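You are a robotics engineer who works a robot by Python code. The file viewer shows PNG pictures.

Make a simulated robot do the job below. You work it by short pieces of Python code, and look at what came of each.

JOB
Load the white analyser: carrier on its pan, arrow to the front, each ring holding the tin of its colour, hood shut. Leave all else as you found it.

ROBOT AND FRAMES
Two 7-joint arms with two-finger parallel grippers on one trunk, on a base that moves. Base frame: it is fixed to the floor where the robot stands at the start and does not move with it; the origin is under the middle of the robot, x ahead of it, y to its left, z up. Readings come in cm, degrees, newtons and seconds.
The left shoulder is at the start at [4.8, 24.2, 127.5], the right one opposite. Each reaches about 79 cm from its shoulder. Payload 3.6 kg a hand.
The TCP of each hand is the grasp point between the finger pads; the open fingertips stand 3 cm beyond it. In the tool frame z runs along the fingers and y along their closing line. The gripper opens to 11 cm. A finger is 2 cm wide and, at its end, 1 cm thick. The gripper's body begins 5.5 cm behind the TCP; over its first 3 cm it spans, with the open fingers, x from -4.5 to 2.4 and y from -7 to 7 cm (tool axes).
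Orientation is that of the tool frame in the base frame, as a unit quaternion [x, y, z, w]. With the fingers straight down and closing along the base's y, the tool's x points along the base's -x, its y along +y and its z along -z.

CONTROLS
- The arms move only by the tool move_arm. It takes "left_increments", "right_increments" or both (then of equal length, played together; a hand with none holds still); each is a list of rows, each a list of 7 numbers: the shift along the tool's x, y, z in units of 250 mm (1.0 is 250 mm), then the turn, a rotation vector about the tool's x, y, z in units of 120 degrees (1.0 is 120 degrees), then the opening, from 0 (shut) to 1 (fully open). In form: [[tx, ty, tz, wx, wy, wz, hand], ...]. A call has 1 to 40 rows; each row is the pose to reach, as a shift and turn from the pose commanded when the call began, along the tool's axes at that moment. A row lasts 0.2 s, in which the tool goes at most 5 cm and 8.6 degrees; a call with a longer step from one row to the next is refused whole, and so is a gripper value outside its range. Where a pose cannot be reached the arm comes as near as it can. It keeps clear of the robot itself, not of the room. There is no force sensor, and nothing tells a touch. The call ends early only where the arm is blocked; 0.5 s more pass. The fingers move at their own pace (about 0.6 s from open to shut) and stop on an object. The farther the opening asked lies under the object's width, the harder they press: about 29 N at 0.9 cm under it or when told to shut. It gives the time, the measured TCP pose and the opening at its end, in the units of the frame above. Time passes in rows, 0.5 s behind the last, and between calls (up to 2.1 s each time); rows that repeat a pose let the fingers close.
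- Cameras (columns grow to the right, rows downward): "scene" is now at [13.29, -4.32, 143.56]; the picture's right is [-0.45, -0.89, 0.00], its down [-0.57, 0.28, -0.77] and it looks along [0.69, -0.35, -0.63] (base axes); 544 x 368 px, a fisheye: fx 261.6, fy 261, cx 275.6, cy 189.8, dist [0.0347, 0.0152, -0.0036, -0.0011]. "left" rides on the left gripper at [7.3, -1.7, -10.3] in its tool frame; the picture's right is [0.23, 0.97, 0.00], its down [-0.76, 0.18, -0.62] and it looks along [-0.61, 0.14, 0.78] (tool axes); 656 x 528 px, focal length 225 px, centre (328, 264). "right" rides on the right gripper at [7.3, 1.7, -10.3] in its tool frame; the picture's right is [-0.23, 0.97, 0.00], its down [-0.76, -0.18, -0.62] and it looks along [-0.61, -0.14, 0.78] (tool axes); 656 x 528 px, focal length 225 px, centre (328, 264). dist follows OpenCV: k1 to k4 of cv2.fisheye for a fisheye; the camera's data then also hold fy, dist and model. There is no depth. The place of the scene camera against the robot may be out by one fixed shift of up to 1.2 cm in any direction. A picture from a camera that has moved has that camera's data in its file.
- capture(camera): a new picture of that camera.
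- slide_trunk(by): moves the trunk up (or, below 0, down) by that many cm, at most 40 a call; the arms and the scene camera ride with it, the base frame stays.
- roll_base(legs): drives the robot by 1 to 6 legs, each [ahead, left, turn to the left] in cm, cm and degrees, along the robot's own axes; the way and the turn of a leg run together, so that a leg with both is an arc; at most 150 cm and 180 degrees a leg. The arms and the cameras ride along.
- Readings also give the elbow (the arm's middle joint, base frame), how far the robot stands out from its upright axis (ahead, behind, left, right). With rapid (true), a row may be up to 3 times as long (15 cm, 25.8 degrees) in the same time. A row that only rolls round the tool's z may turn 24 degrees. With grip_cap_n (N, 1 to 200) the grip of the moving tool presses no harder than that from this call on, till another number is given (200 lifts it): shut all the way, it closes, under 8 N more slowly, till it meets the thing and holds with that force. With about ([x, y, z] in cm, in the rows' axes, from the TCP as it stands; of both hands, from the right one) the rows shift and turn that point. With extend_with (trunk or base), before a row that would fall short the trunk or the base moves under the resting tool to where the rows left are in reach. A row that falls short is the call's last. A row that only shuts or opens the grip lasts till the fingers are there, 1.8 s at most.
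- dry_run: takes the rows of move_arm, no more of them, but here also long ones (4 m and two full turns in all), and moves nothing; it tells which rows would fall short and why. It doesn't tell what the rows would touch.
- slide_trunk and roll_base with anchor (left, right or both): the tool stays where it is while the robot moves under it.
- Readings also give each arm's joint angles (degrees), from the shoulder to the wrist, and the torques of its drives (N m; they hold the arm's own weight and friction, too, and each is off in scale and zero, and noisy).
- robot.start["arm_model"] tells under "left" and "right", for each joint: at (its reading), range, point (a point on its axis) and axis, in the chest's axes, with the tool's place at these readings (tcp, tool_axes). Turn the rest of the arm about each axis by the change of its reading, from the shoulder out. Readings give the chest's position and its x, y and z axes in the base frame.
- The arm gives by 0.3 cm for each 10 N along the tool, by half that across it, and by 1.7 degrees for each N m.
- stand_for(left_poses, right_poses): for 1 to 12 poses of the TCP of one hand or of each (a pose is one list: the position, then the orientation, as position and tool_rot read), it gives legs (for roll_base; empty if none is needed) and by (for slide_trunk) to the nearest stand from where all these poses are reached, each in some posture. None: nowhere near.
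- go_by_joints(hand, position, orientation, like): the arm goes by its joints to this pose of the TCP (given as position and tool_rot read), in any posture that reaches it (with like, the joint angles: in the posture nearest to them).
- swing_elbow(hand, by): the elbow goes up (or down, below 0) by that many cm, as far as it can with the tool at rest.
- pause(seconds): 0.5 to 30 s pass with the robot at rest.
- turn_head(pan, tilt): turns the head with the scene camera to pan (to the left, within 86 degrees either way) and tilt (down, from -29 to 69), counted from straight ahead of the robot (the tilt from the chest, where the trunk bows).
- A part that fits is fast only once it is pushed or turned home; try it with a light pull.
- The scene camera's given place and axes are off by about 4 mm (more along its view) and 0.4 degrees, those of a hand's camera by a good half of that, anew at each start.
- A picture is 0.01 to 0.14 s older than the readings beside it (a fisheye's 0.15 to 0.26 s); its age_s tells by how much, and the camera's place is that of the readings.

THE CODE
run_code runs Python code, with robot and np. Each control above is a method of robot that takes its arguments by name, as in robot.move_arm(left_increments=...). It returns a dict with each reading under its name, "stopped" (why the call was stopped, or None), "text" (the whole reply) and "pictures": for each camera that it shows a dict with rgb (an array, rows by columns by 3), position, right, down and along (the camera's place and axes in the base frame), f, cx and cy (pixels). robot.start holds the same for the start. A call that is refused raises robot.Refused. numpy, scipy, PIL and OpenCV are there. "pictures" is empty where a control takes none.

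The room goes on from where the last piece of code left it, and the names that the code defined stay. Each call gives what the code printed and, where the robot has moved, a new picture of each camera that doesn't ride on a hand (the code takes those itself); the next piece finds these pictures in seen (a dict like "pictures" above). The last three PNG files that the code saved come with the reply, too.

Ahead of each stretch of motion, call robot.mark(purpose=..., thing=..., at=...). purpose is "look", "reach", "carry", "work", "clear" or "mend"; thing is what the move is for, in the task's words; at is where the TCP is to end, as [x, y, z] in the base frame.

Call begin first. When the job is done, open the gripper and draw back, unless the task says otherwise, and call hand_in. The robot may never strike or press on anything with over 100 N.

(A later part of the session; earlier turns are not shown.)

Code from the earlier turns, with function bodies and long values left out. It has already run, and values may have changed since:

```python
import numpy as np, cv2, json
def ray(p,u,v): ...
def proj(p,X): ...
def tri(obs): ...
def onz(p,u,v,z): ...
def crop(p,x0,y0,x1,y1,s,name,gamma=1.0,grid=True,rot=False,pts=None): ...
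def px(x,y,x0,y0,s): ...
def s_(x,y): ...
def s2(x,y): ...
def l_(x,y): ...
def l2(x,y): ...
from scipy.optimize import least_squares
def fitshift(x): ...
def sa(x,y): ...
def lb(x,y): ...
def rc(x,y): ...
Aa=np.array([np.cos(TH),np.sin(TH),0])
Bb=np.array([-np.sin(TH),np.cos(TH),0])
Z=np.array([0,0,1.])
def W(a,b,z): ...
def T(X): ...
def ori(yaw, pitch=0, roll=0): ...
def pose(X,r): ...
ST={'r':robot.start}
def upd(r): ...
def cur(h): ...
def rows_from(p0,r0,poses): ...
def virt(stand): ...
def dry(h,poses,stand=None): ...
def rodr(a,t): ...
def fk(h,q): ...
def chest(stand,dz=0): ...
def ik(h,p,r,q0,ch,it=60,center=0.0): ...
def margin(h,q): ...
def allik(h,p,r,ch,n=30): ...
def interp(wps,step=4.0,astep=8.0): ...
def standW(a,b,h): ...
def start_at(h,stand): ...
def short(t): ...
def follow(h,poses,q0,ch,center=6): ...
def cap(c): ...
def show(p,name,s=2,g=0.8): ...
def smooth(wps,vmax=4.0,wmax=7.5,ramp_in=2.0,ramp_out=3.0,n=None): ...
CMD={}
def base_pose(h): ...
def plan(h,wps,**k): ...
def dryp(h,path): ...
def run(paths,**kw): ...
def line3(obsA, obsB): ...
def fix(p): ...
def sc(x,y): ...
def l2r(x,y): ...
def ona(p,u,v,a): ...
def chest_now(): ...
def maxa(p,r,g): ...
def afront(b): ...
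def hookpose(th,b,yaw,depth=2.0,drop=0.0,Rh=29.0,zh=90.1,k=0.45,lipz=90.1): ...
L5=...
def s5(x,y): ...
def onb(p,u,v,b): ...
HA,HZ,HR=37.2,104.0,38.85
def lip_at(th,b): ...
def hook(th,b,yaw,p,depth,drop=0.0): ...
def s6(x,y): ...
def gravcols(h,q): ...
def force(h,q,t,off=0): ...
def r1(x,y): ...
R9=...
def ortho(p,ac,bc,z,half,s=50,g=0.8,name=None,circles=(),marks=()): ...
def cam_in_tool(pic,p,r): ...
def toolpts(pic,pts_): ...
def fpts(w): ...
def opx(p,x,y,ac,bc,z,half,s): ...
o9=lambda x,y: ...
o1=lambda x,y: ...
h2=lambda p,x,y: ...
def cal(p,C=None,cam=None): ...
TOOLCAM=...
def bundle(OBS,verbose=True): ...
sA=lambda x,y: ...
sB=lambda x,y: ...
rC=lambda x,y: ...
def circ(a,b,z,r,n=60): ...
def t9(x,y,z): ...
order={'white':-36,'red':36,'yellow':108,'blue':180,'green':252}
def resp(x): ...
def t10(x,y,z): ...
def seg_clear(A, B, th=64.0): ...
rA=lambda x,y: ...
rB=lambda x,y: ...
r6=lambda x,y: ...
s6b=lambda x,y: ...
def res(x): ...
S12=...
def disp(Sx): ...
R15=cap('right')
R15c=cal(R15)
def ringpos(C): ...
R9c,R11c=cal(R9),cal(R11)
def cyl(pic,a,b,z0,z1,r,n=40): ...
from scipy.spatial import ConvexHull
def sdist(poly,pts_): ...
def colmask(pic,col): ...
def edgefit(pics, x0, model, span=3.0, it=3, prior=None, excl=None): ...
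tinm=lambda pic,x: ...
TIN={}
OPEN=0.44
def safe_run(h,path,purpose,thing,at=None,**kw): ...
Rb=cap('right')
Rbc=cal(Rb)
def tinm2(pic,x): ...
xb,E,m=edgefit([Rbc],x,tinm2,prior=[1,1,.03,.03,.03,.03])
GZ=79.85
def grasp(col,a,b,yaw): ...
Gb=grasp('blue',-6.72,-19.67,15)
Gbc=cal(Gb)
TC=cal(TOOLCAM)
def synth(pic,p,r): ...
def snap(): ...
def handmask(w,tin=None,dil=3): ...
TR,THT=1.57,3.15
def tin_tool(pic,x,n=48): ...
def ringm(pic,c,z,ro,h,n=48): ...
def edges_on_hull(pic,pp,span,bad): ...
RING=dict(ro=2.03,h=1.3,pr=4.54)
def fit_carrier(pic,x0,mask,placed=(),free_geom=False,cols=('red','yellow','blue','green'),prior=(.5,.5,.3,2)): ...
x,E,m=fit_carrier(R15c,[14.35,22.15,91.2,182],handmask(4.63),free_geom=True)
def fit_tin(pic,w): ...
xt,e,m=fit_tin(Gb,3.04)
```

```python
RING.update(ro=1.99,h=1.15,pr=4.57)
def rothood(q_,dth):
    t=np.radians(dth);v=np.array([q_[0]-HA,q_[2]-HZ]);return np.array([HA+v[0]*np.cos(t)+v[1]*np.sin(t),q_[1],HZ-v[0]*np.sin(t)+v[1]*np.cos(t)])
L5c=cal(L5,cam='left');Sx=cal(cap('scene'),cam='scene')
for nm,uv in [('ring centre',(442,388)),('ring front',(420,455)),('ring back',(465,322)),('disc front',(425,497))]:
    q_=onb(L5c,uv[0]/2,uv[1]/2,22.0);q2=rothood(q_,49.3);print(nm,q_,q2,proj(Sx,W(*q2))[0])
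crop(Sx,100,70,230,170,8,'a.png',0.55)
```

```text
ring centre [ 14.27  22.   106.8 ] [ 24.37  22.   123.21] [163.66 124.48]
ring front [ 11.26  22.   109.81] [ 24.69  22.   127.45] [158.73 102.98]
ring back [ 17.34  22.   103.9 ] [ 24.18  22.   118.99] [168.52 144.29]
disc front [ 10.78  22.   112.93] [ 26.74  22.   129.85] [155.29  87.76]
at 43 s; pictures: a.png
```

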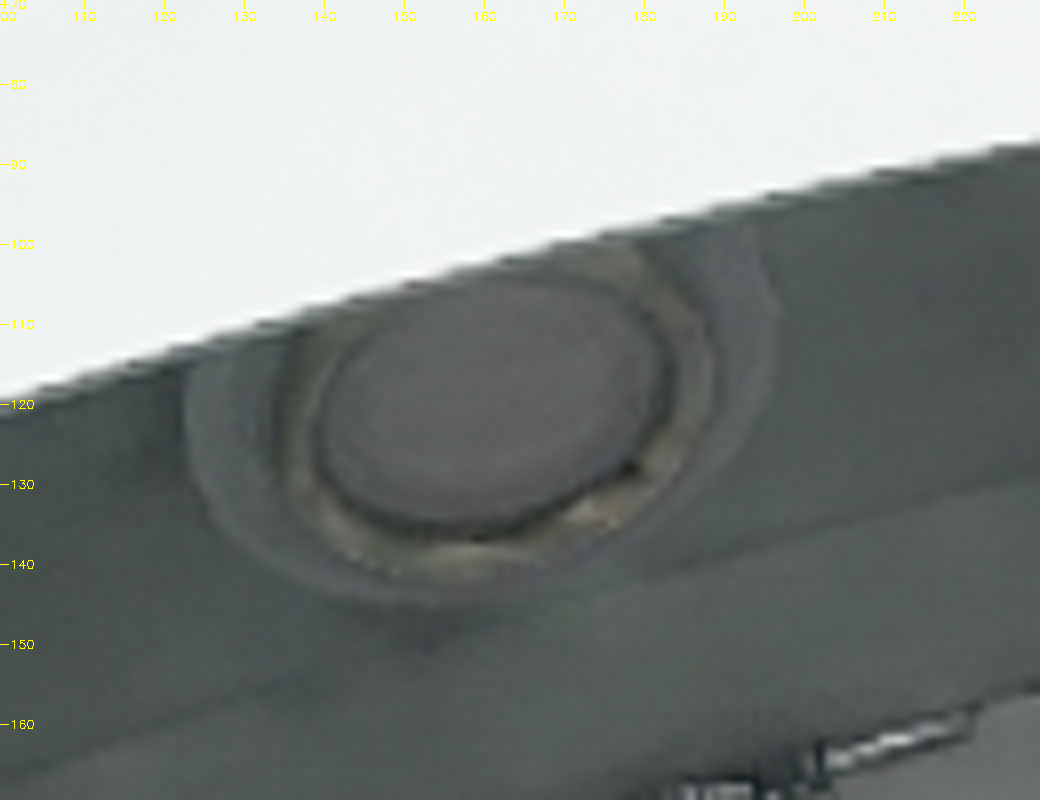

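```python
Lx=cal(cap('left'),cam='left');crop(Lx,100,0,330,130,5,'a.png',0.55)
sH=[px(x,y,100,70,8) for x,y in [(300,430),(335,515),(450,562),(580,530),(670,460),(700,370),(660,295),(600,258),(320,340)]]
l5H=[(x/2-.25,y/2-.25) for x,y in [(353,395),(375,432),(430,449),(490,437),(528,395),(515,350),(460,327),(400,335),(365,362)]]
def heater(x,th,n=90):
    t=np.linspace(0,2*np.pi,n);loc=np.c_[x[0]+x[3]*np.cos(t),x[1]+x[3]*np.sin(t),x[2]+x[4]*x[3]*np.cos(t)]
    return np.array([W(*rothood(q_,th)) for q_ in loc])
from scipy.spatial import cKDTree
def cres(pic,P3,uv):
    pp=proj(pic,P3);return sdist(pp,np.array(uv))
f=least_squares(lambda x:np.r_[cres(Sx,heater(x,64.3),sH),cres(L5c,heater(x,15),l5H),x[4]/0.1],[14,22,102,4.5,0]);print(f.x,np.abs(f.fun).mean())
HT=f.x;hp=np.array([T(q_) for q_ in heater(HT,64.3)]);print(hp[hp[:,2].argmin()],hp[hp[:,2].argmax()])
crop(Lx,100,0,330,130,5,'a.png',0.55,pts=proj(Lx,heater(HT,64.3)))
for z in (95.5,98.4,100,102.7): print(z,np.linalg.norm(hp-[18.95,22.3,z+19],axis=1).min())
crop(S12,140,140,260,240,9,'b.png',0.6,pts=proj(cal(S12,cam='scene'),[W(14.03+5.5*np.cos(t),21.98+5.5*np.sin(t),117.15) for t in np.linspace(0,6.28,40)]+[W(14.03,21.98,117.15)]))
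```

```text
[ 14.59  21.87 100.92   5.03  -0.02] 1.9895418685403161
[ 26.73  21.87 118.48] [ 22.51  22.04 127.61]
95.5 8.739785597767424
98.4 7.845608884070129
100 7.76504264333938
102.7 6.8560734344720045
at 43 s; pictures: a.png, b.png
```

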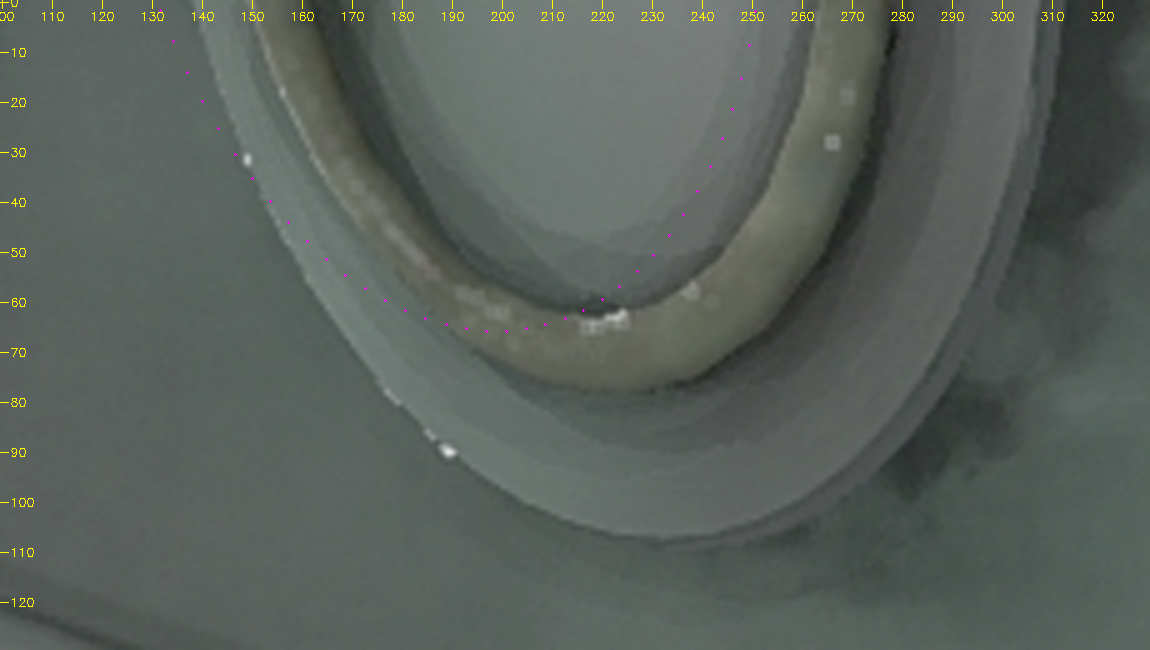

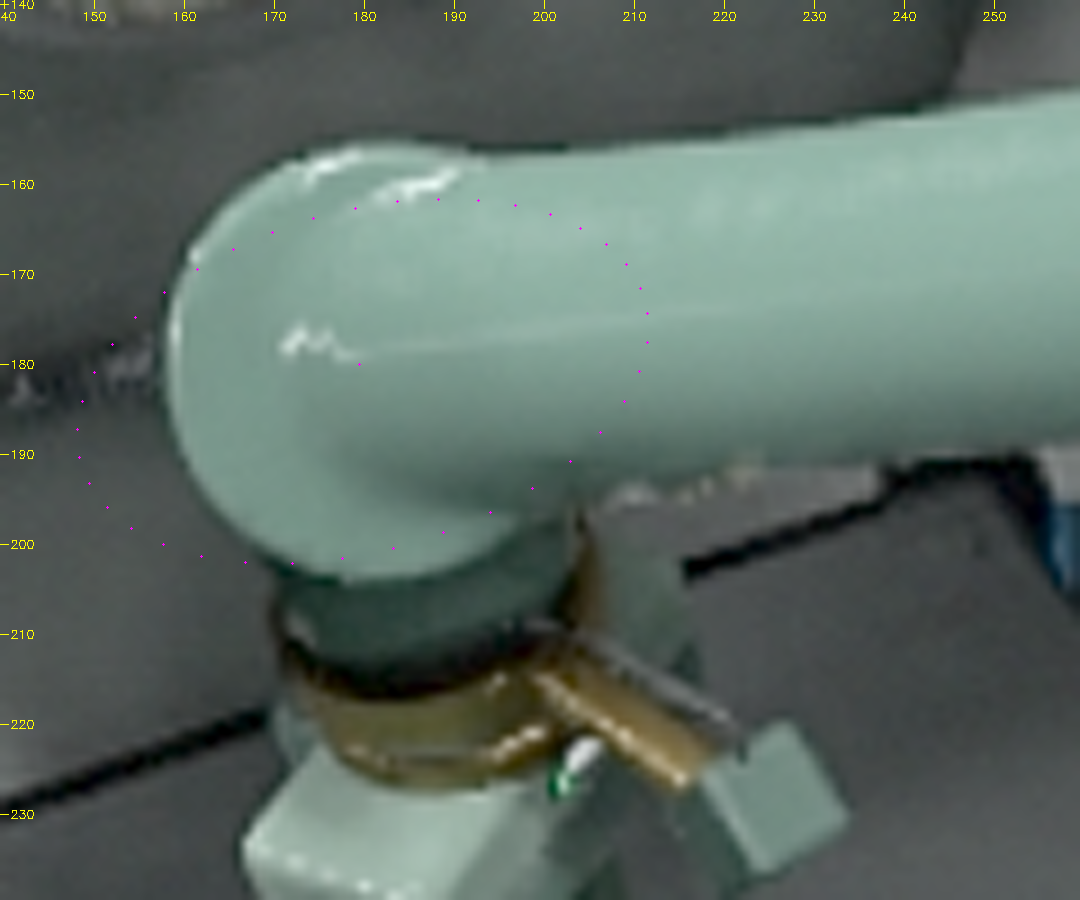

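```python
lxH=[px(x,y,100,0,5) for x,y in [(290,10),(335,130),(410,255),(500,320),(620,352),(730,315),(800,220),(840,100),(850,10)]]
f=least_squares(lambda x:np.r_[cres(Sx,heater(x,64.3),sH),cres(Lx,heater(x,64.3),lxH)/2,x[4]/0.3],HT);print(f.x,np.abs(f.fun).mean())
HT=f.x;hp=np.array([T(q_) for q_ in heater(HT,64.3)]);print(hp[hp[:,2].argmin()],hp[hp[:,2].argmax()])
for z in (95.5,98.4,100,102.7): print(z,np.linalg.norm(hp-[18.95,22.3,z+19],axis=1).min(),(np.array([18.95,z+19])-hp.mean(0)[[0,2]])@[-0.9,-0.44])
x,Rm,ps,axs=fk('right',[83.5,15.9,-93.0,78.6,110.7,-98.5,48.5]);ax6=chest_now()[1]@axs[5];print(ax6@Aa,ax6@Bb,ax6[2])
```

```text
[ 15.04  22.24 102.66   5.01  -0.13] 0.5742137654420868
[ 27.98  22.24 118.59] [ 24.78  22.42 128.17]
95.5 9.910989310141614 10.588273505295707
98.4 9.106934657807136 9.312273505295705
100 9.038782919059809 8.608273505295706
102.7 8.71411838303508 7.420273505295706
0.8656233829411913 0.04919545604153593 -0.4982547284208838
at 43 s; pictures: none, as the robot has not moved
```

```python
CARW=np.array([14.40,22.15,91.2,181.2])
def ringxy(C,k): return ringpos([C[0],C[1],RING['pr'],C[3]])[k]
PLACED=[]
def check_path(path,xt,w):
    # least clearances of tin and fingers to knob, placed tins, deck
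    ck=ct=cd=99
    dense=interp([path[0]]+path,step=0.5,astep=3)
    for p,r,g in dense:
        ww=max(w,g*11);pts_=[[x,s*(ww/2+d),z] for s in(-1,1) for x in(-1,0,1) for d,z in[(0.1,3),(1.2,3),(1.2,1.5),(1.95,0.6),(0.1,0.6),(1.95,-2)]]
        if xt is not None: pts_+=[[xt[0]+1.57*np.cos(t),xt[1]+1.57*np.sin(t),z] for t in np.linspace(0,6.28,13) for z in(xt[2],xt[2]-1.5,xt[2]-3.1)]
        Pw=np.array([T(q_) for q_ in p+r.apply(pts_)])
        def dcyl(c,rad,top): 
            dr=np.hypot(Pw[:,0]-c[0],Pw[:,1]-c[1])-rad;dz=Pw[:,2]-top
            return np.where((dr>0)&(dz>0),np.hypot(dr,dz),np.maximum(dr,dz)).min()
        ck=min(ck,dcyl(CARW,0.87,96.7))
        for k in PLACED: ct=min(ct,dcyl(ringxy(CARW,k),1.6,94.4))
        cd=min(cd,np.max([3-Pw[:,0],-0.5-Pw[:,1],Pw[:,2]-89.4],axis=0).min())
    return dict(knob=round(ck,1),tins=round(ct,1),deck=round(cd,1))
def tcp_for(ab,zb,yaw,xt):
    r=ori(yaw);return W(ab[0],ab[1],zb)-r.apply(xt),r
CMD.pop('right',None)
hp_,hr_=tcp_for(ringxy(CARW,'blue'),93.4,15,xt)
wps=[(W(-6.6,-19.3,85),ori(15),0),(W(-3.5,-8,95),ori(15),0),(W(4,6,100),ori(15),0),(W(12.5,16,100.2),ori(15),0),(W(17.6,19,99.8),ori(15),0),(hp_,hr_,0)]
path=plan('right',wps,vmax=3.6,ramp_out=5)
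print(len(path),check_path(path,xt,3.04),T(hp_))
r=safe_run('right',path,'carry','blue tin',at=hp_-Z*2.2)
def hover_measure(col):
    pic=snap();w=pic['w'];xt,e,m=fit_tin(pic,w)
    cols=[c for c in('red','yellow','blue','green') if 1]
    x,E,m2=fit_carrier(pic,CARW,handmask(w,xt),placed=PLACED,cols=cols,prior=(.4,.4,.15,1.5))
    p,r=pic['tcp'];tb=T(p+r.apply(xt));rc=ringxy(x,col)
    print('tin in hand',xt,round(m,2),len(e),'| carrier',x[:4],round(m2,2),{k:len(v) for k,v in E.items()});print('tin bottom',tb,'ring',rc,'need',rc-tb[:2],'height',tb[2]-x[2])
    crop(pic,220,70,440,300,5,'a.png',0.6,pts=np.vstack([ringm(pic,ringxy(x,k),x[2],RING['ro'],RING['h']) for k in order]+[tin_tool(None,xt)]))
    return pic,xt,x
Hb,xt2,xc=hover_measure('blue');show(cap('scene'),'b.png',g=0.7)
```

```text
21 {'knob': np.float64(0.6), 'tins': 99, 'deck': np.float64(2.8)} [18.75 22.23 98.42]
right at [18.7  22.14 98.36] err [-0.05 -0.1  -0.06] ang [-0.34  0.02 -0.  ] w 3.05 q [84.9, 10.0, -92.7, 62.8, 113.4, -97.8, 67.8] tq [17.16, 0.68, 5.98, 1.18, -0.08, -0.18, 0.1]
stopped: None t 48.7 chest [34.33, 2.3, 127.44]
["right joints allow a turn about the tool's z of: [110.0, -240.0]"]
elbow [ -0.98   0.76 121.65] left [ 11.34  37.53 130.56]
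tin in hand [0.32 0.03 4.6 ] 0.39 27 | carrier [ 14.49  22.14  90.91 181.15] 0.44 {'red': 89, 'yellow': 65, 'blue': 12, 'green': 75}
tin bottom [18.37 22.11 93.76] ring [19.05 22.23] need [0.68 0.12] height 2.8492468904579056
at 49 s; pictures: scene, a.png, b.png
```

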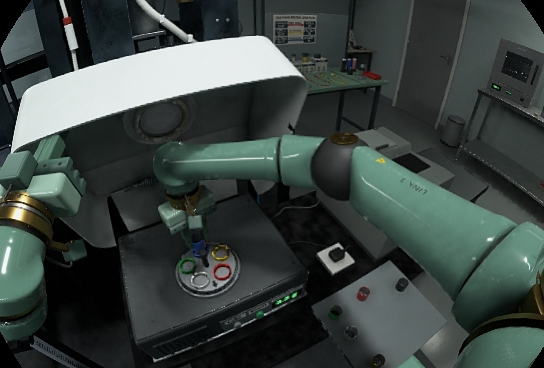

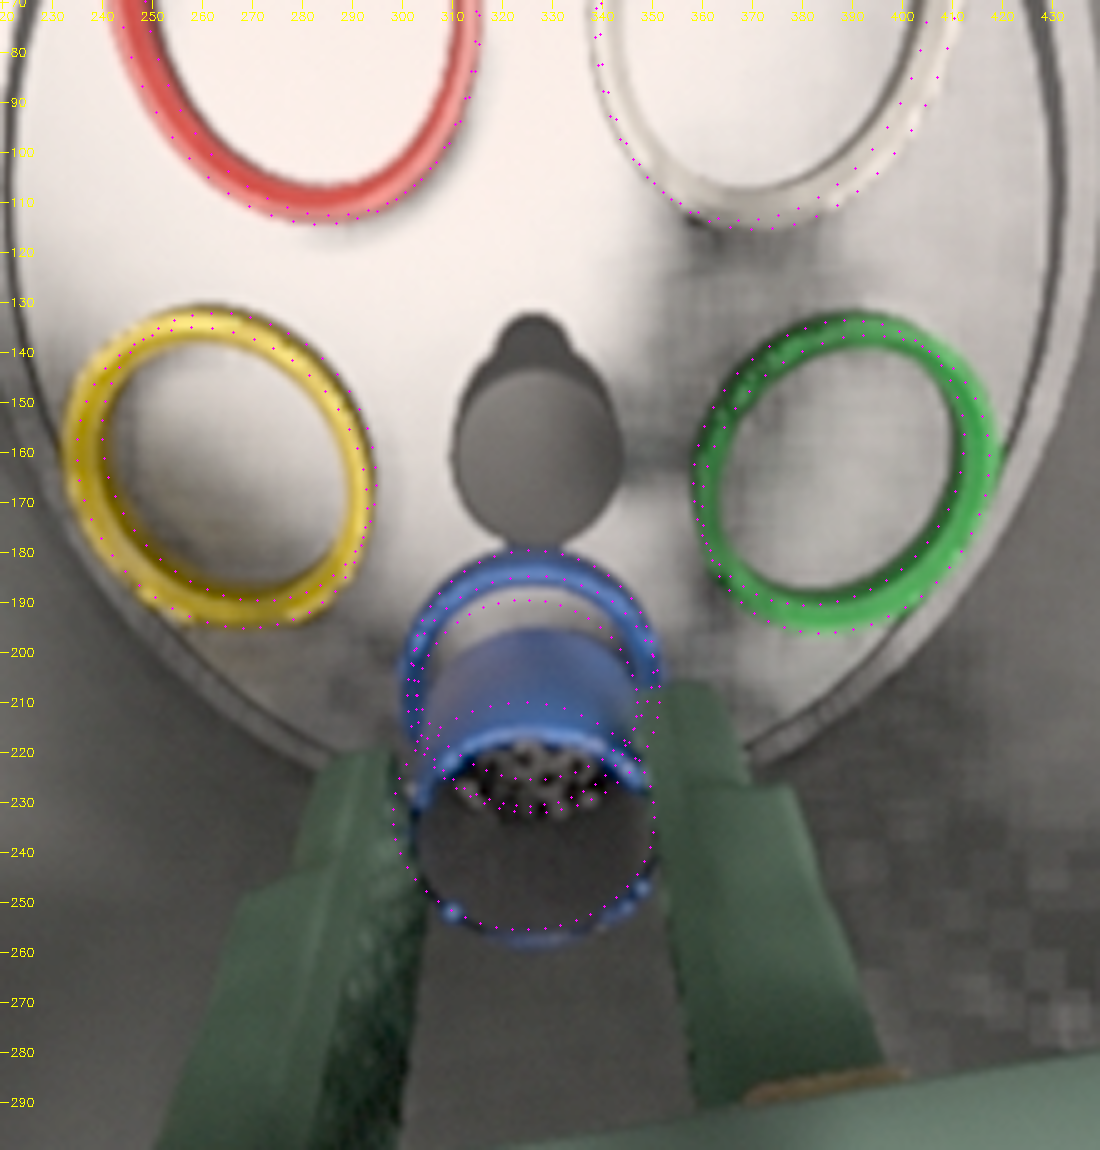

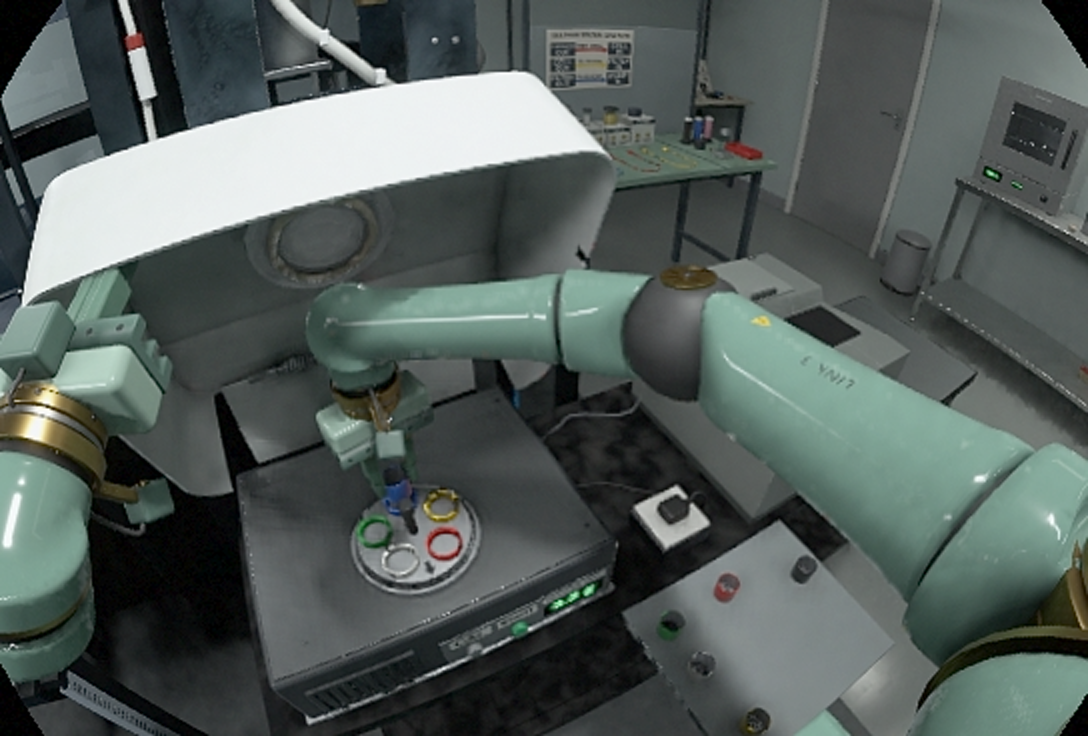

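```python
def insert(col,xt,xc,yaw,zb=91.12,dxy=(0,0)):
    CMD.pop('right',None);p,r=cur('right')
    rc=ringxy(xc,col)+np.array(dxy);tp,tr=tcp_for(rc,zb,yaw,xt)
    mid=tp+Z*1.5
    path=plan('right',[(mid,tr,0),(tp,tr,0)],vmax=0.8,ramp_in=1,ramp_out=1.5)
    robot.mark(purpose='carry',thing=col+' tin',at=[float(v) for v in tp])
    r=run({'right':path})
    pic=snap()
    x,E,m2=fit_carrier(pic,CARW,handmask(pic['w'],xt),placed=PLACED,prior=(.4,.4,.15,1.5));p,r=pic['tcp']
    print('carrier',x[:4],round(m2,2),'tin bottom',T(p+r.apply(xt)),'ring',ringxy(x,col))
    crop(pic,260,150,400,290,8,'a.png',0.55,pts=tin_tool(None,xt))
    return pic
Ib=insert('blue',xt,xc,15,dxy=(-0.05,0))
```

```text
right at [18.84 22.1  96.35] err [ 0.06 -0.12  0.21] ang [-0.01 -0.23 -0.  ] w 3.04 q [82.8, 8.7, -92.8, 59.9, 111.4, -96.3, 65.8] tq [14.47, 0.82, 4.03, 0.37, -0.25, -0.09, 0.05]
stopped: None t 50.2 chest [34.19, 2.22, 127.58]
["right joints allow a turn about the tool's z of: [110.0, -240.0]"]
carrier [ 14.47  22.06  91.25 180.89] 0.39 tin bottom [19.04 22.1  91.33] ring [19.04 22.13]
at 50 s; pictures: scene, a.png
```

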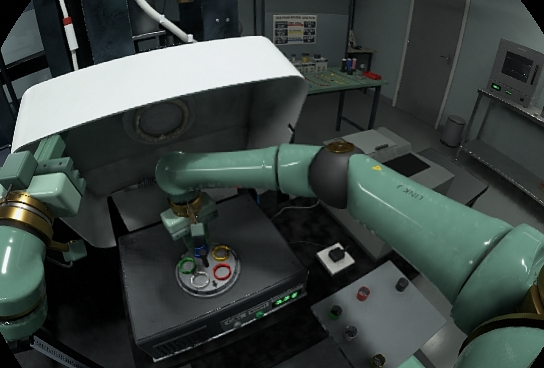

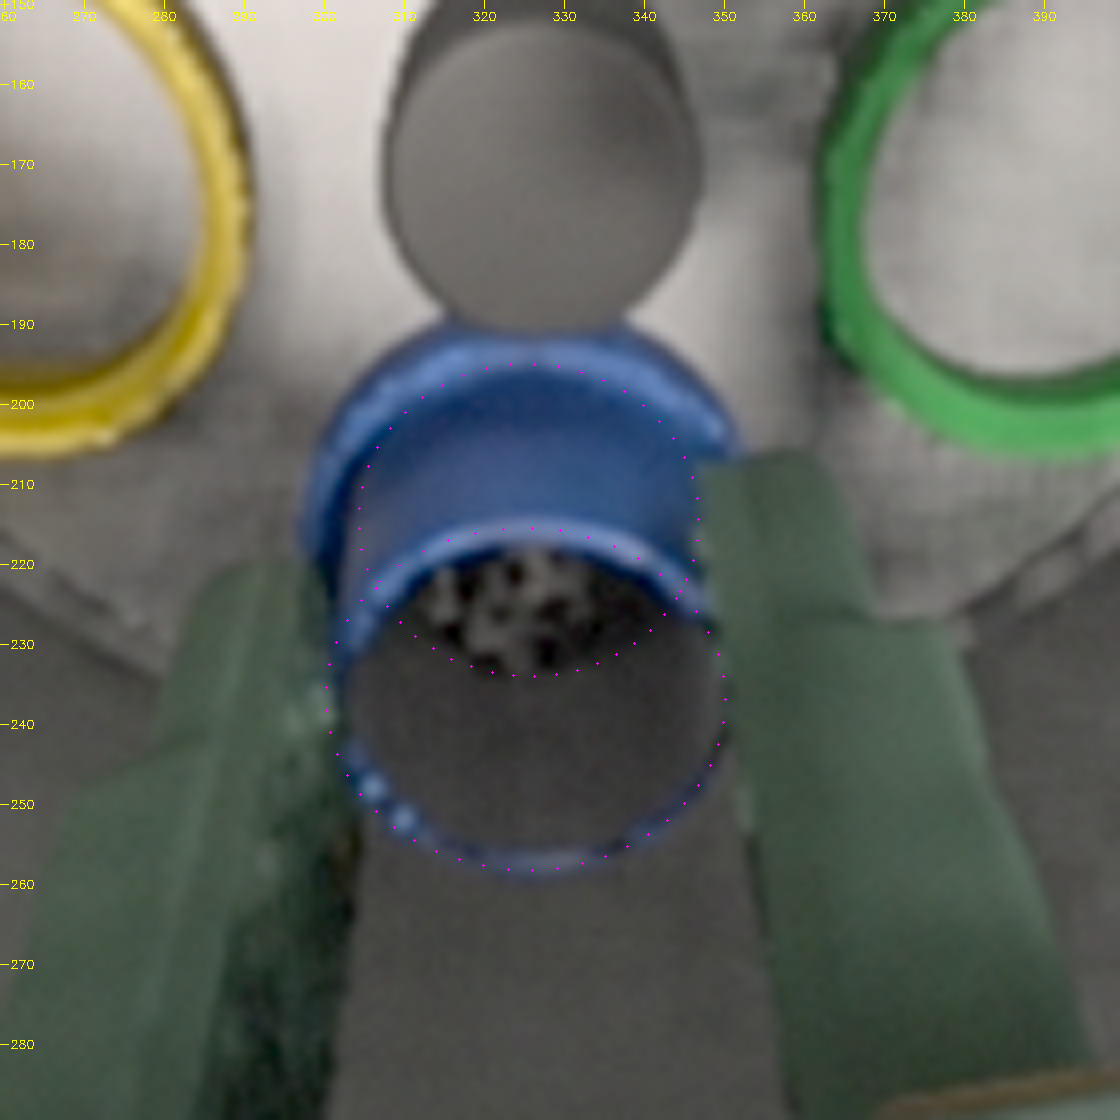

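```python
def body_clear(path):
    c=99
    for p,r,g in path:
        Pw=np.array([T(q_) for q_ in p+r.apply([[x,y,z] for x in(-4.5,-1,2.4) for y in(-8,-4,0,4,8) for z in(-5.5,-8.5)])])
        c=min(c,np.max([3-Pw[:,0],-0.5-Pw[:,1],Pw[:,2]-89.4],axis=0).min())
    return round(c,1)
def leave_and_reach(col_done,col,a,b,yaw0,yaw1,via,rel=0.37):
    p,r=CMD['right'];t0=T(p)
    robot.mark(purpose='clear',thing=col_done+' tin',at=[float(v) for v in W(t0[0],t0[1],100.4)])
    first=[(p,r,rel)]
    wps=[(W(t0[0],t0[1],99.6),r,rel)]+[(W(*v[:3]),ori(v[3]),v[4] if len(v)>4 else OPEN) for v in via]+[(W(a,b,83.3),ori(yaw1),OPEN)]
    path=smooth([(p,r,rel)]+wps,vmax=4.0,ramp_in=3)
    PL=PLACED+[col_done] if col_done not in PLACED else PLACED
    PLACED[:]=PL
    chk=check_path(path[1:],None,3.0);print(len(path),chk,'body',body_clear(path))
    return first,path,chk
first,path,chk=leave_and_reach('blue','green',-5.03,-3.74,15,20,[(16.5,19,100.6,15,0.38),(4,8,99,17),(-3.5,-1.5,93,19),(-5,-3.7,87,20)])
print([T(p[0]).round(1).tolist() for p in path])
```

```text
16 {'knob': np.float64(0.8), 'tins': np.float64(1.3), 'deck': np.float64(2.9)} body 3.8
[[18.8, 22.2, 96.8], [18.8, 22.2, 98.6], [17.7, 20.6, 100.4], [15.4, 17.8, 100.6], [12.6, 15.3, 100.4], [9.7, 12.9, 100.1], [6.8, 10.6, 99.6], [4.1, 8.1, 99.0], [1.7, 5.4, 98.1], [-0.4, 2.7, 96.7], [-2.3, 0.1, 94.8], [-3.9, -2.0, 92.2], [-4.8, -3.4, 88.9], [-5.0, -3.7, 85.8], [-5.0, -3.7, 83.9], [-5.0, -3.7, 83.3]]
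at 50 s; pictures: none, as the robot has not moved
```

```python
def do_leave(first,path,col,a,b):
    r=run({'right':first})
    r=safe_run('right',path,'reach',col+' tin',at=W(a,b,GZ))
    return r
def measure_tin(col,x0):
    pic=snap();m=handmask(pic['w'],dil=2)
    if col=='white': m=m.astype(np.int32)
    x=np.array(x0[:2],float);mdl=lambda x:cyl(pic,x[0],x[1],75.15,78.3,TR,48)
    for span in (5,3,2):
        e=edges_on_hull(pic,mdl(x),span,m)
        f=least_squares(lambda x:sdist(mdl(x),e)/0.4,x,loss='cauchy');x=f.x
    print(col,x,len(e),np.median(np.abs(f.fun))*0.4)
    crop(pic,270,150,380,260,9,'a.png',0.55,pts=mdl(x));show(pic,'b.png')
    return x,pic
first,path,chk=leave_and_reach('blue','green',-5.03,-3.74,15,20,[(18,18,100.8,15,0.38),(11,12.5,100.5,16),(3,6,98.5,17),(-3.5,-1.5,93,19),(-5,-3.7,87,20)])
if chk['knob']>=1.1 and dryp('right',path).startswith('every'):
    do_leave(first,path,'green',-5.03,-3.74)
    xg,Pg=measure_tin('green',[-5.03,-3.74])
    crop(cap('scene'),160,220,260,310,9,'c.png',0.7)
```

```text
16 {'knob': np.float64(1.3), 'tins': np.float64(1.4), 'deck': np.float64(2.8)} body 3.8
right at [18.76 22.15 96.14] err [-0.03 -0.07  0.  ] ang [-0.03 -0.46 -0.12] w 4.11 q [82.5, 8.6, -92.9, 59.6, 111.2, -96.1, 65.5] tq [17.51, 0.34, 5.77, 1.15, -0.11, -0.17, 0.1]
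stopped: None t 50.7 chest [34.32, 2.31, 127.61]
["right joints allow a turn about the tool's z of: [110.0, -240.0]"]
right at [-5.05 -3.69 83.29] err [-0.02  0.05 -0.01] ang [-0.01 -0.34 -0.17] w 4.81 q [60.6, 65.4, -100.9, 115.2, 75.4, -71.2, 59.6] tq [7.04, 4.93, 4.93, 2.68, -0.15, -0.14, 0.1]
stopped: None t 54.3 chest [34.3, 2.31, 127.62]
["right joints allow a turn about the tool's z of: [110.0, -230.0]"]
elbow [-18.94 -23.39 118.08] left [ 11.26  37.53 130.5 ]
green [-5.03 -3.85] 55 0.34298831925687523
at 54 s; pictures: scene, a.png, b.png, c.png
```

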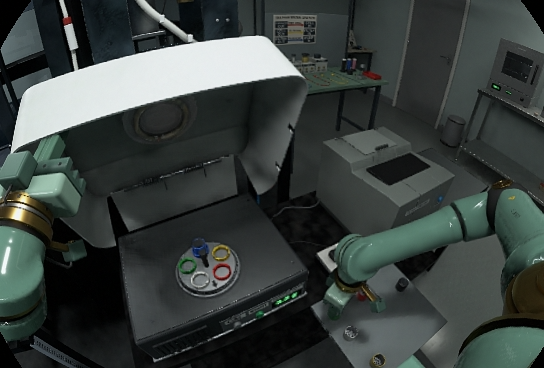

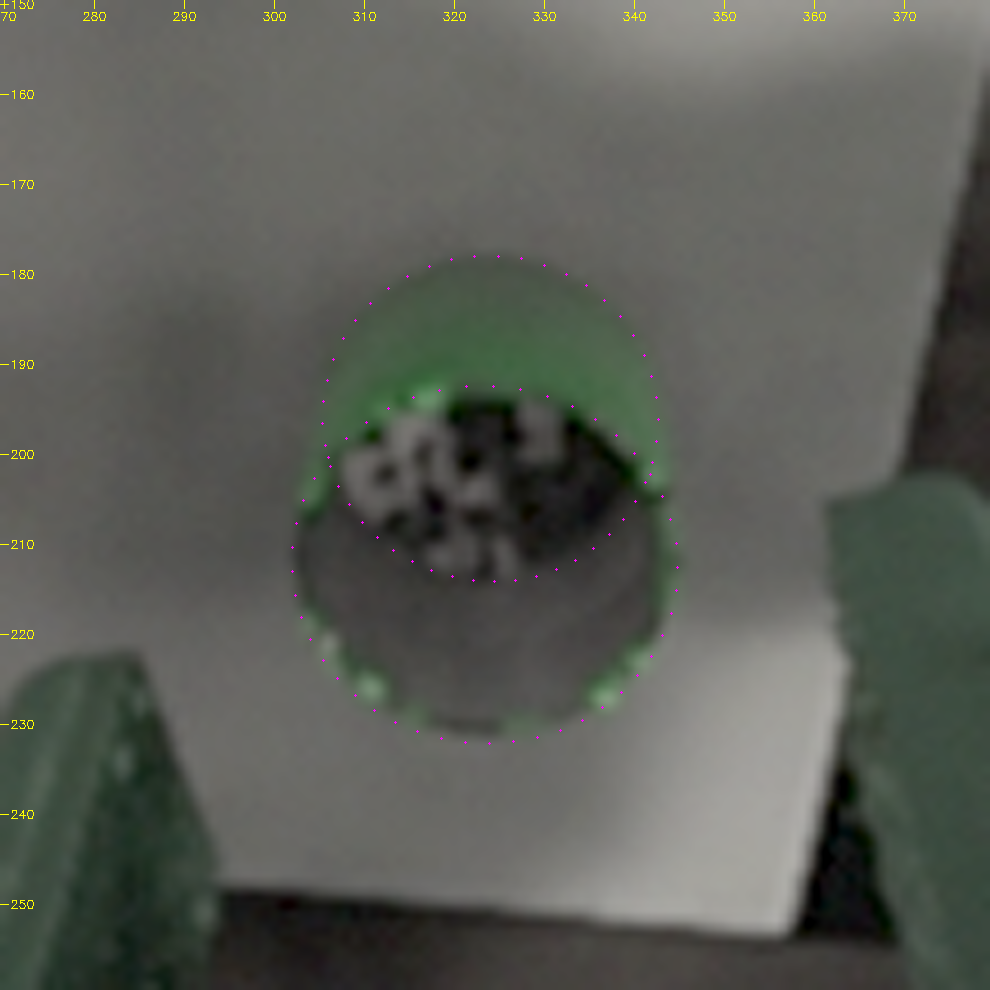

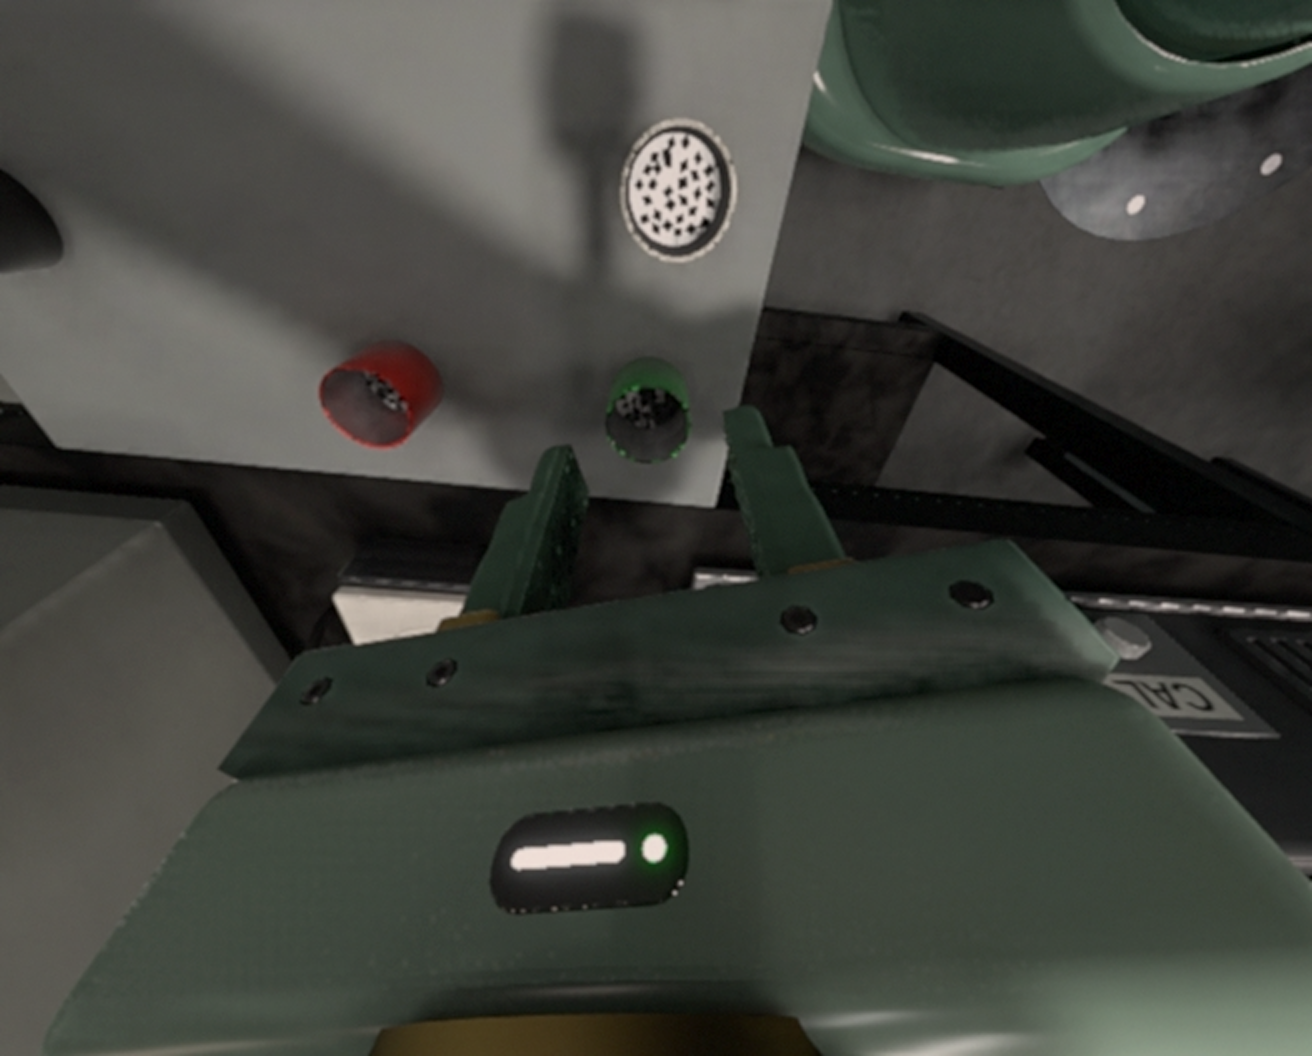

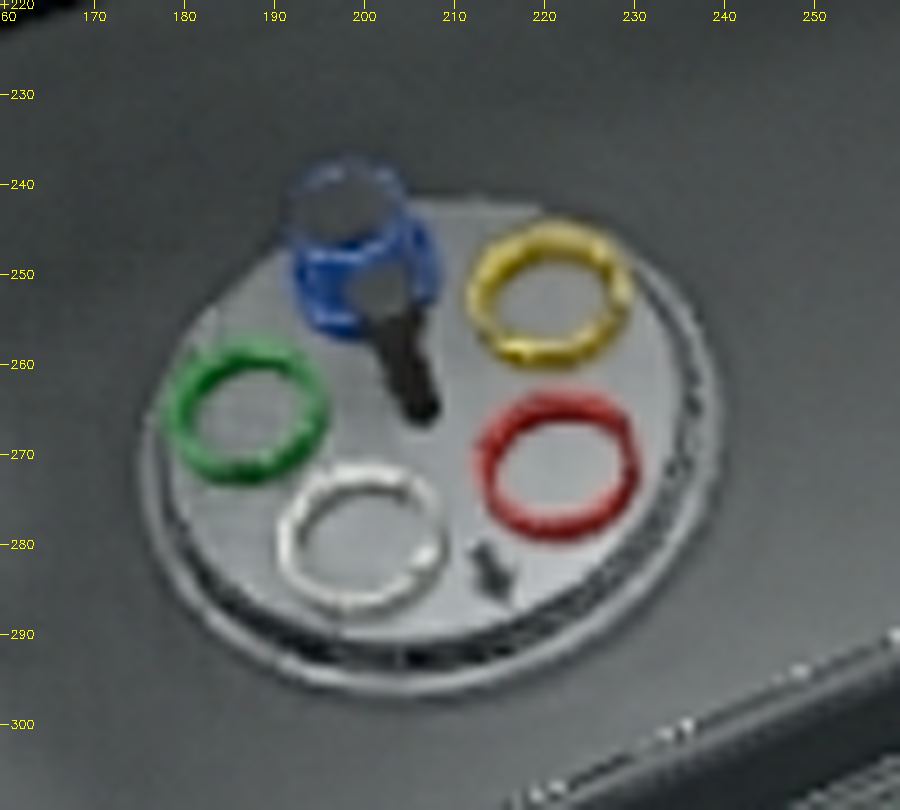

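```python
def rimfit(pic,x0,z=78.3,r_=TR):
    m=np.zeros((528,656),np.int32);x=np.array(x0,float)
    return x
o=T(onz(Pg,679/2-.25,190/2-.25,78.3));print('white',o);TIN['white'][:2]=o[:2]
def fit_tin(pic,w,z0=4.85,white=False):
    x=np.array([0,0,z0]);x0=x.copy();m=handmask(w,dil=1)
    if white: m=m.astype(np.int32)
    for span in (4,3,2):
        e=edges_on_hull(pic,tin_tool(None,x),span,m)
        f=least_squares(lambda x:np.r_[sdist(tin_tool(None,x),e)/0.4,(x-x0)/[.5,.05,.07]],x,loss='cauchy');x=f.x
    return x,e,np.median(np.abs(f.fun))*0.4
def grasp_measure(col,a,b,yaw):
    G=grasp(col,a,b,yaw);w=ST['r']['right_width'];z0=(cur('right')[0][2]+GZ)/2-75.15
    xt,e,m=fit_tin(G,w,z0,white=col=='white');print('in hand',xt,len(e),m,'z0',z0)
    crop(G,270,170,390,290,9,'a.png',0.5,pts=tin_tool(None,xt));return xt
xt=grasp_measure('green',xg[0],xg[1],20)
CMD.pop('right',None)
hp_,hr_=tcp_for(ringxy(CARW,'green'),93.4,65,xt)
wps=[(W(-5,-3.6,85),ori(20),0),(W(-3,2,95),ori(30),0),(W(3.5,14,100),ori(47),0),(W(10,24.5,100.2),ori(60),0),(hp_,hr_,0)]
path=plan('right',wps,vmax=3.6,ramp_out=5)
print(len(path),check_path(path,xt,3.04),body_clear(path),dryp('right',path))
```

```text
white [-12.05  -3.75  78.3 ]
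right at [-5.03 -3.91 80.09] err [-0.   -0.06  0.24] ang [ 0.    0.   -0.17] w 3.1 q [57.5, 61.9, -102.8, 108.6, 70.8, -64.8, 57.7] tq [8.19, 5.02, 4.56, 2.76, -0.04, -0.25, 0.05]
stopped: None t 56.6 chest [34.08, 2.26, 127.94]
["right joints allow a turn about the tool's z of: [110.0, -240.0]"]
in hand [-0.06 -0.01  4.86] 41 0.2842650566179259 z0 4.819999999999993
18 {'knob': np.float64(0.4), 'tins': np.float64(1.2), 'deck': np.float64(2.9)} 3.7 every row is in reach
at 57 s; pictures: scene, a.png
```

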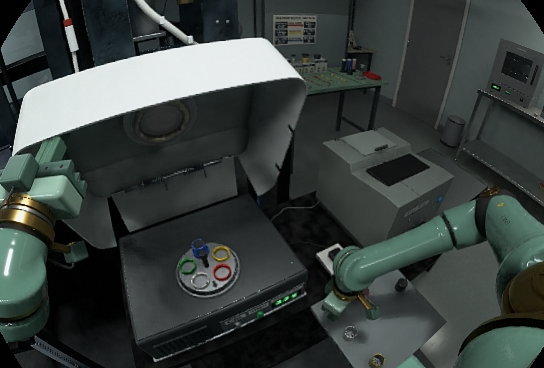

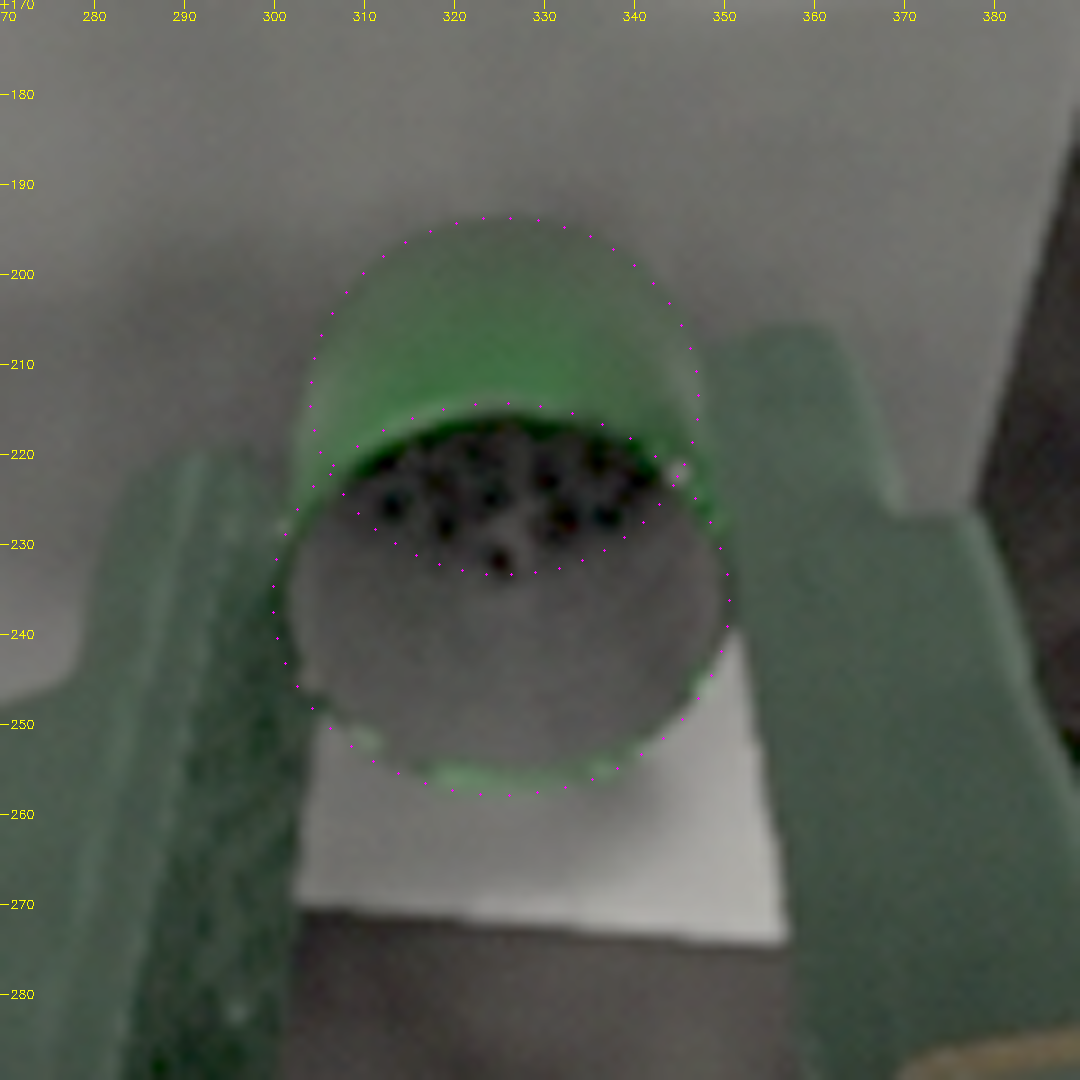

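```python
def hover_measure(col,xt):
    pic=snap();w=pic['w']
    x,E,m2=fit_carrier(pic,CARW,handmask(w,xt),placed=PLACED,prior=(.4,.4,.08,1.5))
    p,r=pic['tcp'];tb=T(p+r.apply(xt));rc=ringxy(x,col)
    print('carrier',x[:4],round(m2,2),{k:len(v) for k,v in E.items()});print('tin bottom',tb,'ring',rc,'need',rc-tb[:2],'height',tb[2]-x[2])
    crop(pic,210,60,450,310,4,'a.png',0.6,pts=np.vstack([ringm(pic,ringxy(x,k),x[2],RING['ro'],RING['h']) for k in order]+[tin_tool(None,xt)]))
    return pic,x
wps=[(W(-5,-3.6,85),ori(20),0),(W(-3,2,95),ori(30),0),(W(3,14,100.5),ori(47),0),(W(9.5,24.5,101.3),ori(60),0),(W(13.8,27.2,100.5),ori(65),0),(hp_,hr_,0)]
path=plan('right',wps,vmax=3.6,ramp_out=5);chk=check_path(path,xt,3.1);print(len(path),chk,body_clear(path))
if min(chk.values())>=1.0:
    r=safe_run('right',path,'carry','green tin',at=hp_-Z*2.2)
    Hg,xc=hover_measure('green',xt)
```

```text
19 {'knob': np.float64(1.8), 'tins': np.float64(1.2), 'deck': np.float64(3.0)} 3.7
right at [15.82 26.42 98.12] err [ 0.14 -0.05 -0.14] ang [0.09 0.4  0.18] w 3.08 q [82.1, 6.9, -89.6, 67.5, 109.9, -101.1, 27.3] tq [16.37, 0.55, 6.32, 1.32, -0.11, -0.14, 0.06]
stopped: None t 60.8 chest [34.3, 2.36, 127.61]
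["right joints allow a turn about the tool's z of: [170.0, -200.0]"]
elbow [ -1.35   3.08 120.74] left [ 11.25  37.53 130.49]
carrier [ 14.59  22.14  91.27 180.74] 0.38 {'red': 95, 'yellow': 73, 'blue': 25, 'green': 21}
tin bottom [15.9  26.48 93.26] ring [15.94 26.5 ] need [0.05 0.02] height 1.997022692373605
at 61 s; pictures: scene, a.png
```

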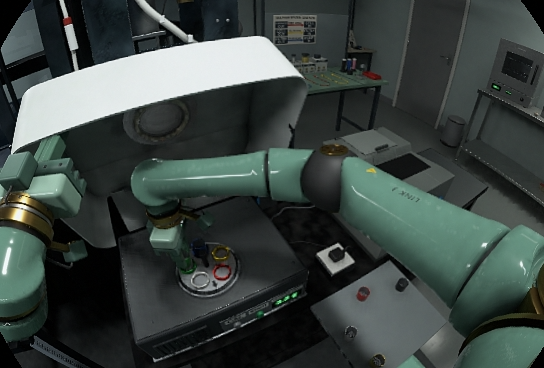

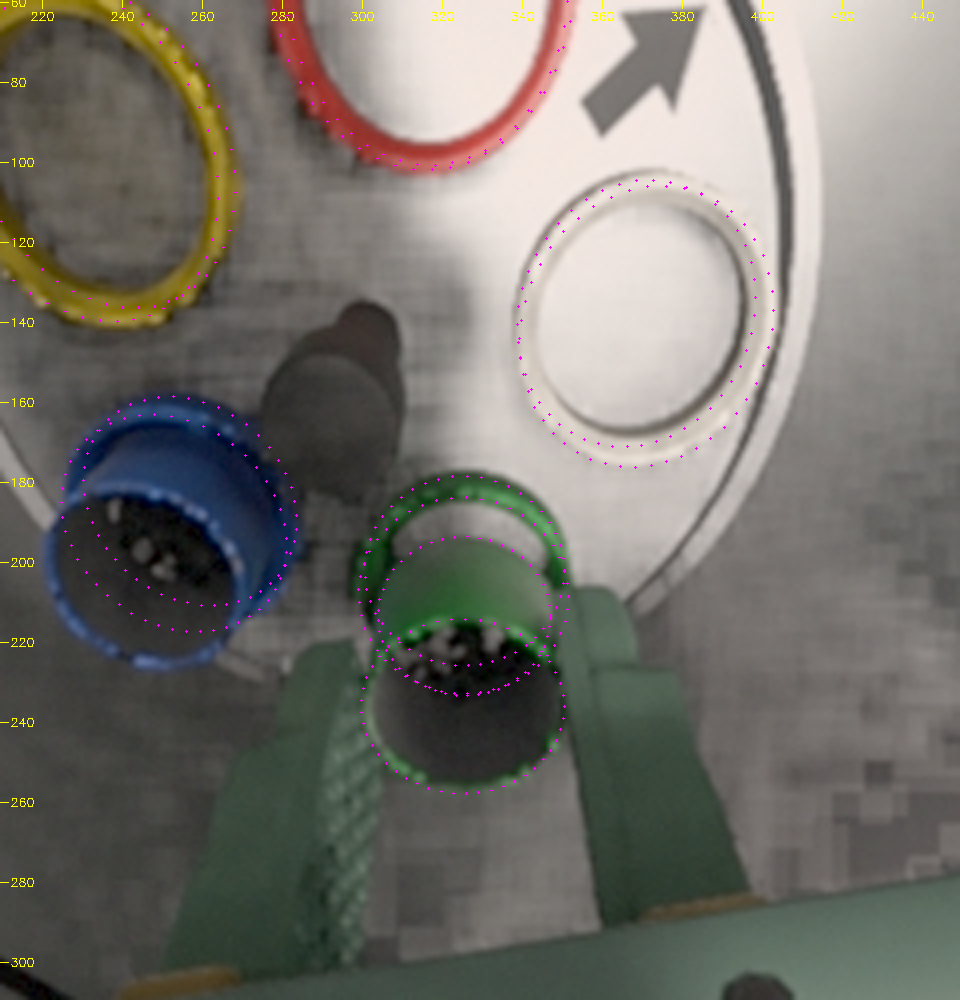

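```python
Ig=insert('green',xt,xc,65,zb=xc[2]-0.08)
```

```text
right at [15.64 26.26 96.34] err [-0.26 -0.19  0.3 ] ang [-0.06 -0.15 -0.07] w 3.08 q [80.1, 5.9, -89.8, 65.0, 108.1, -99.6, 24.9] tq [12.98, 0.17, 4.6, 0.44, -0.3, -0.14, 0.09]
stopped: None t 61.9 chest [34.26, 2.38, 127.62]
["right joints allow a turn about the tool's z of: [170.0, -200.0]"]
carrier [ 14.44  22.03  90.95 181.14] 0.57 tin bottom [15.66 26.31 91.48] ring [15.76 26.41]
at 62 s; pictures: scene, a.png
```

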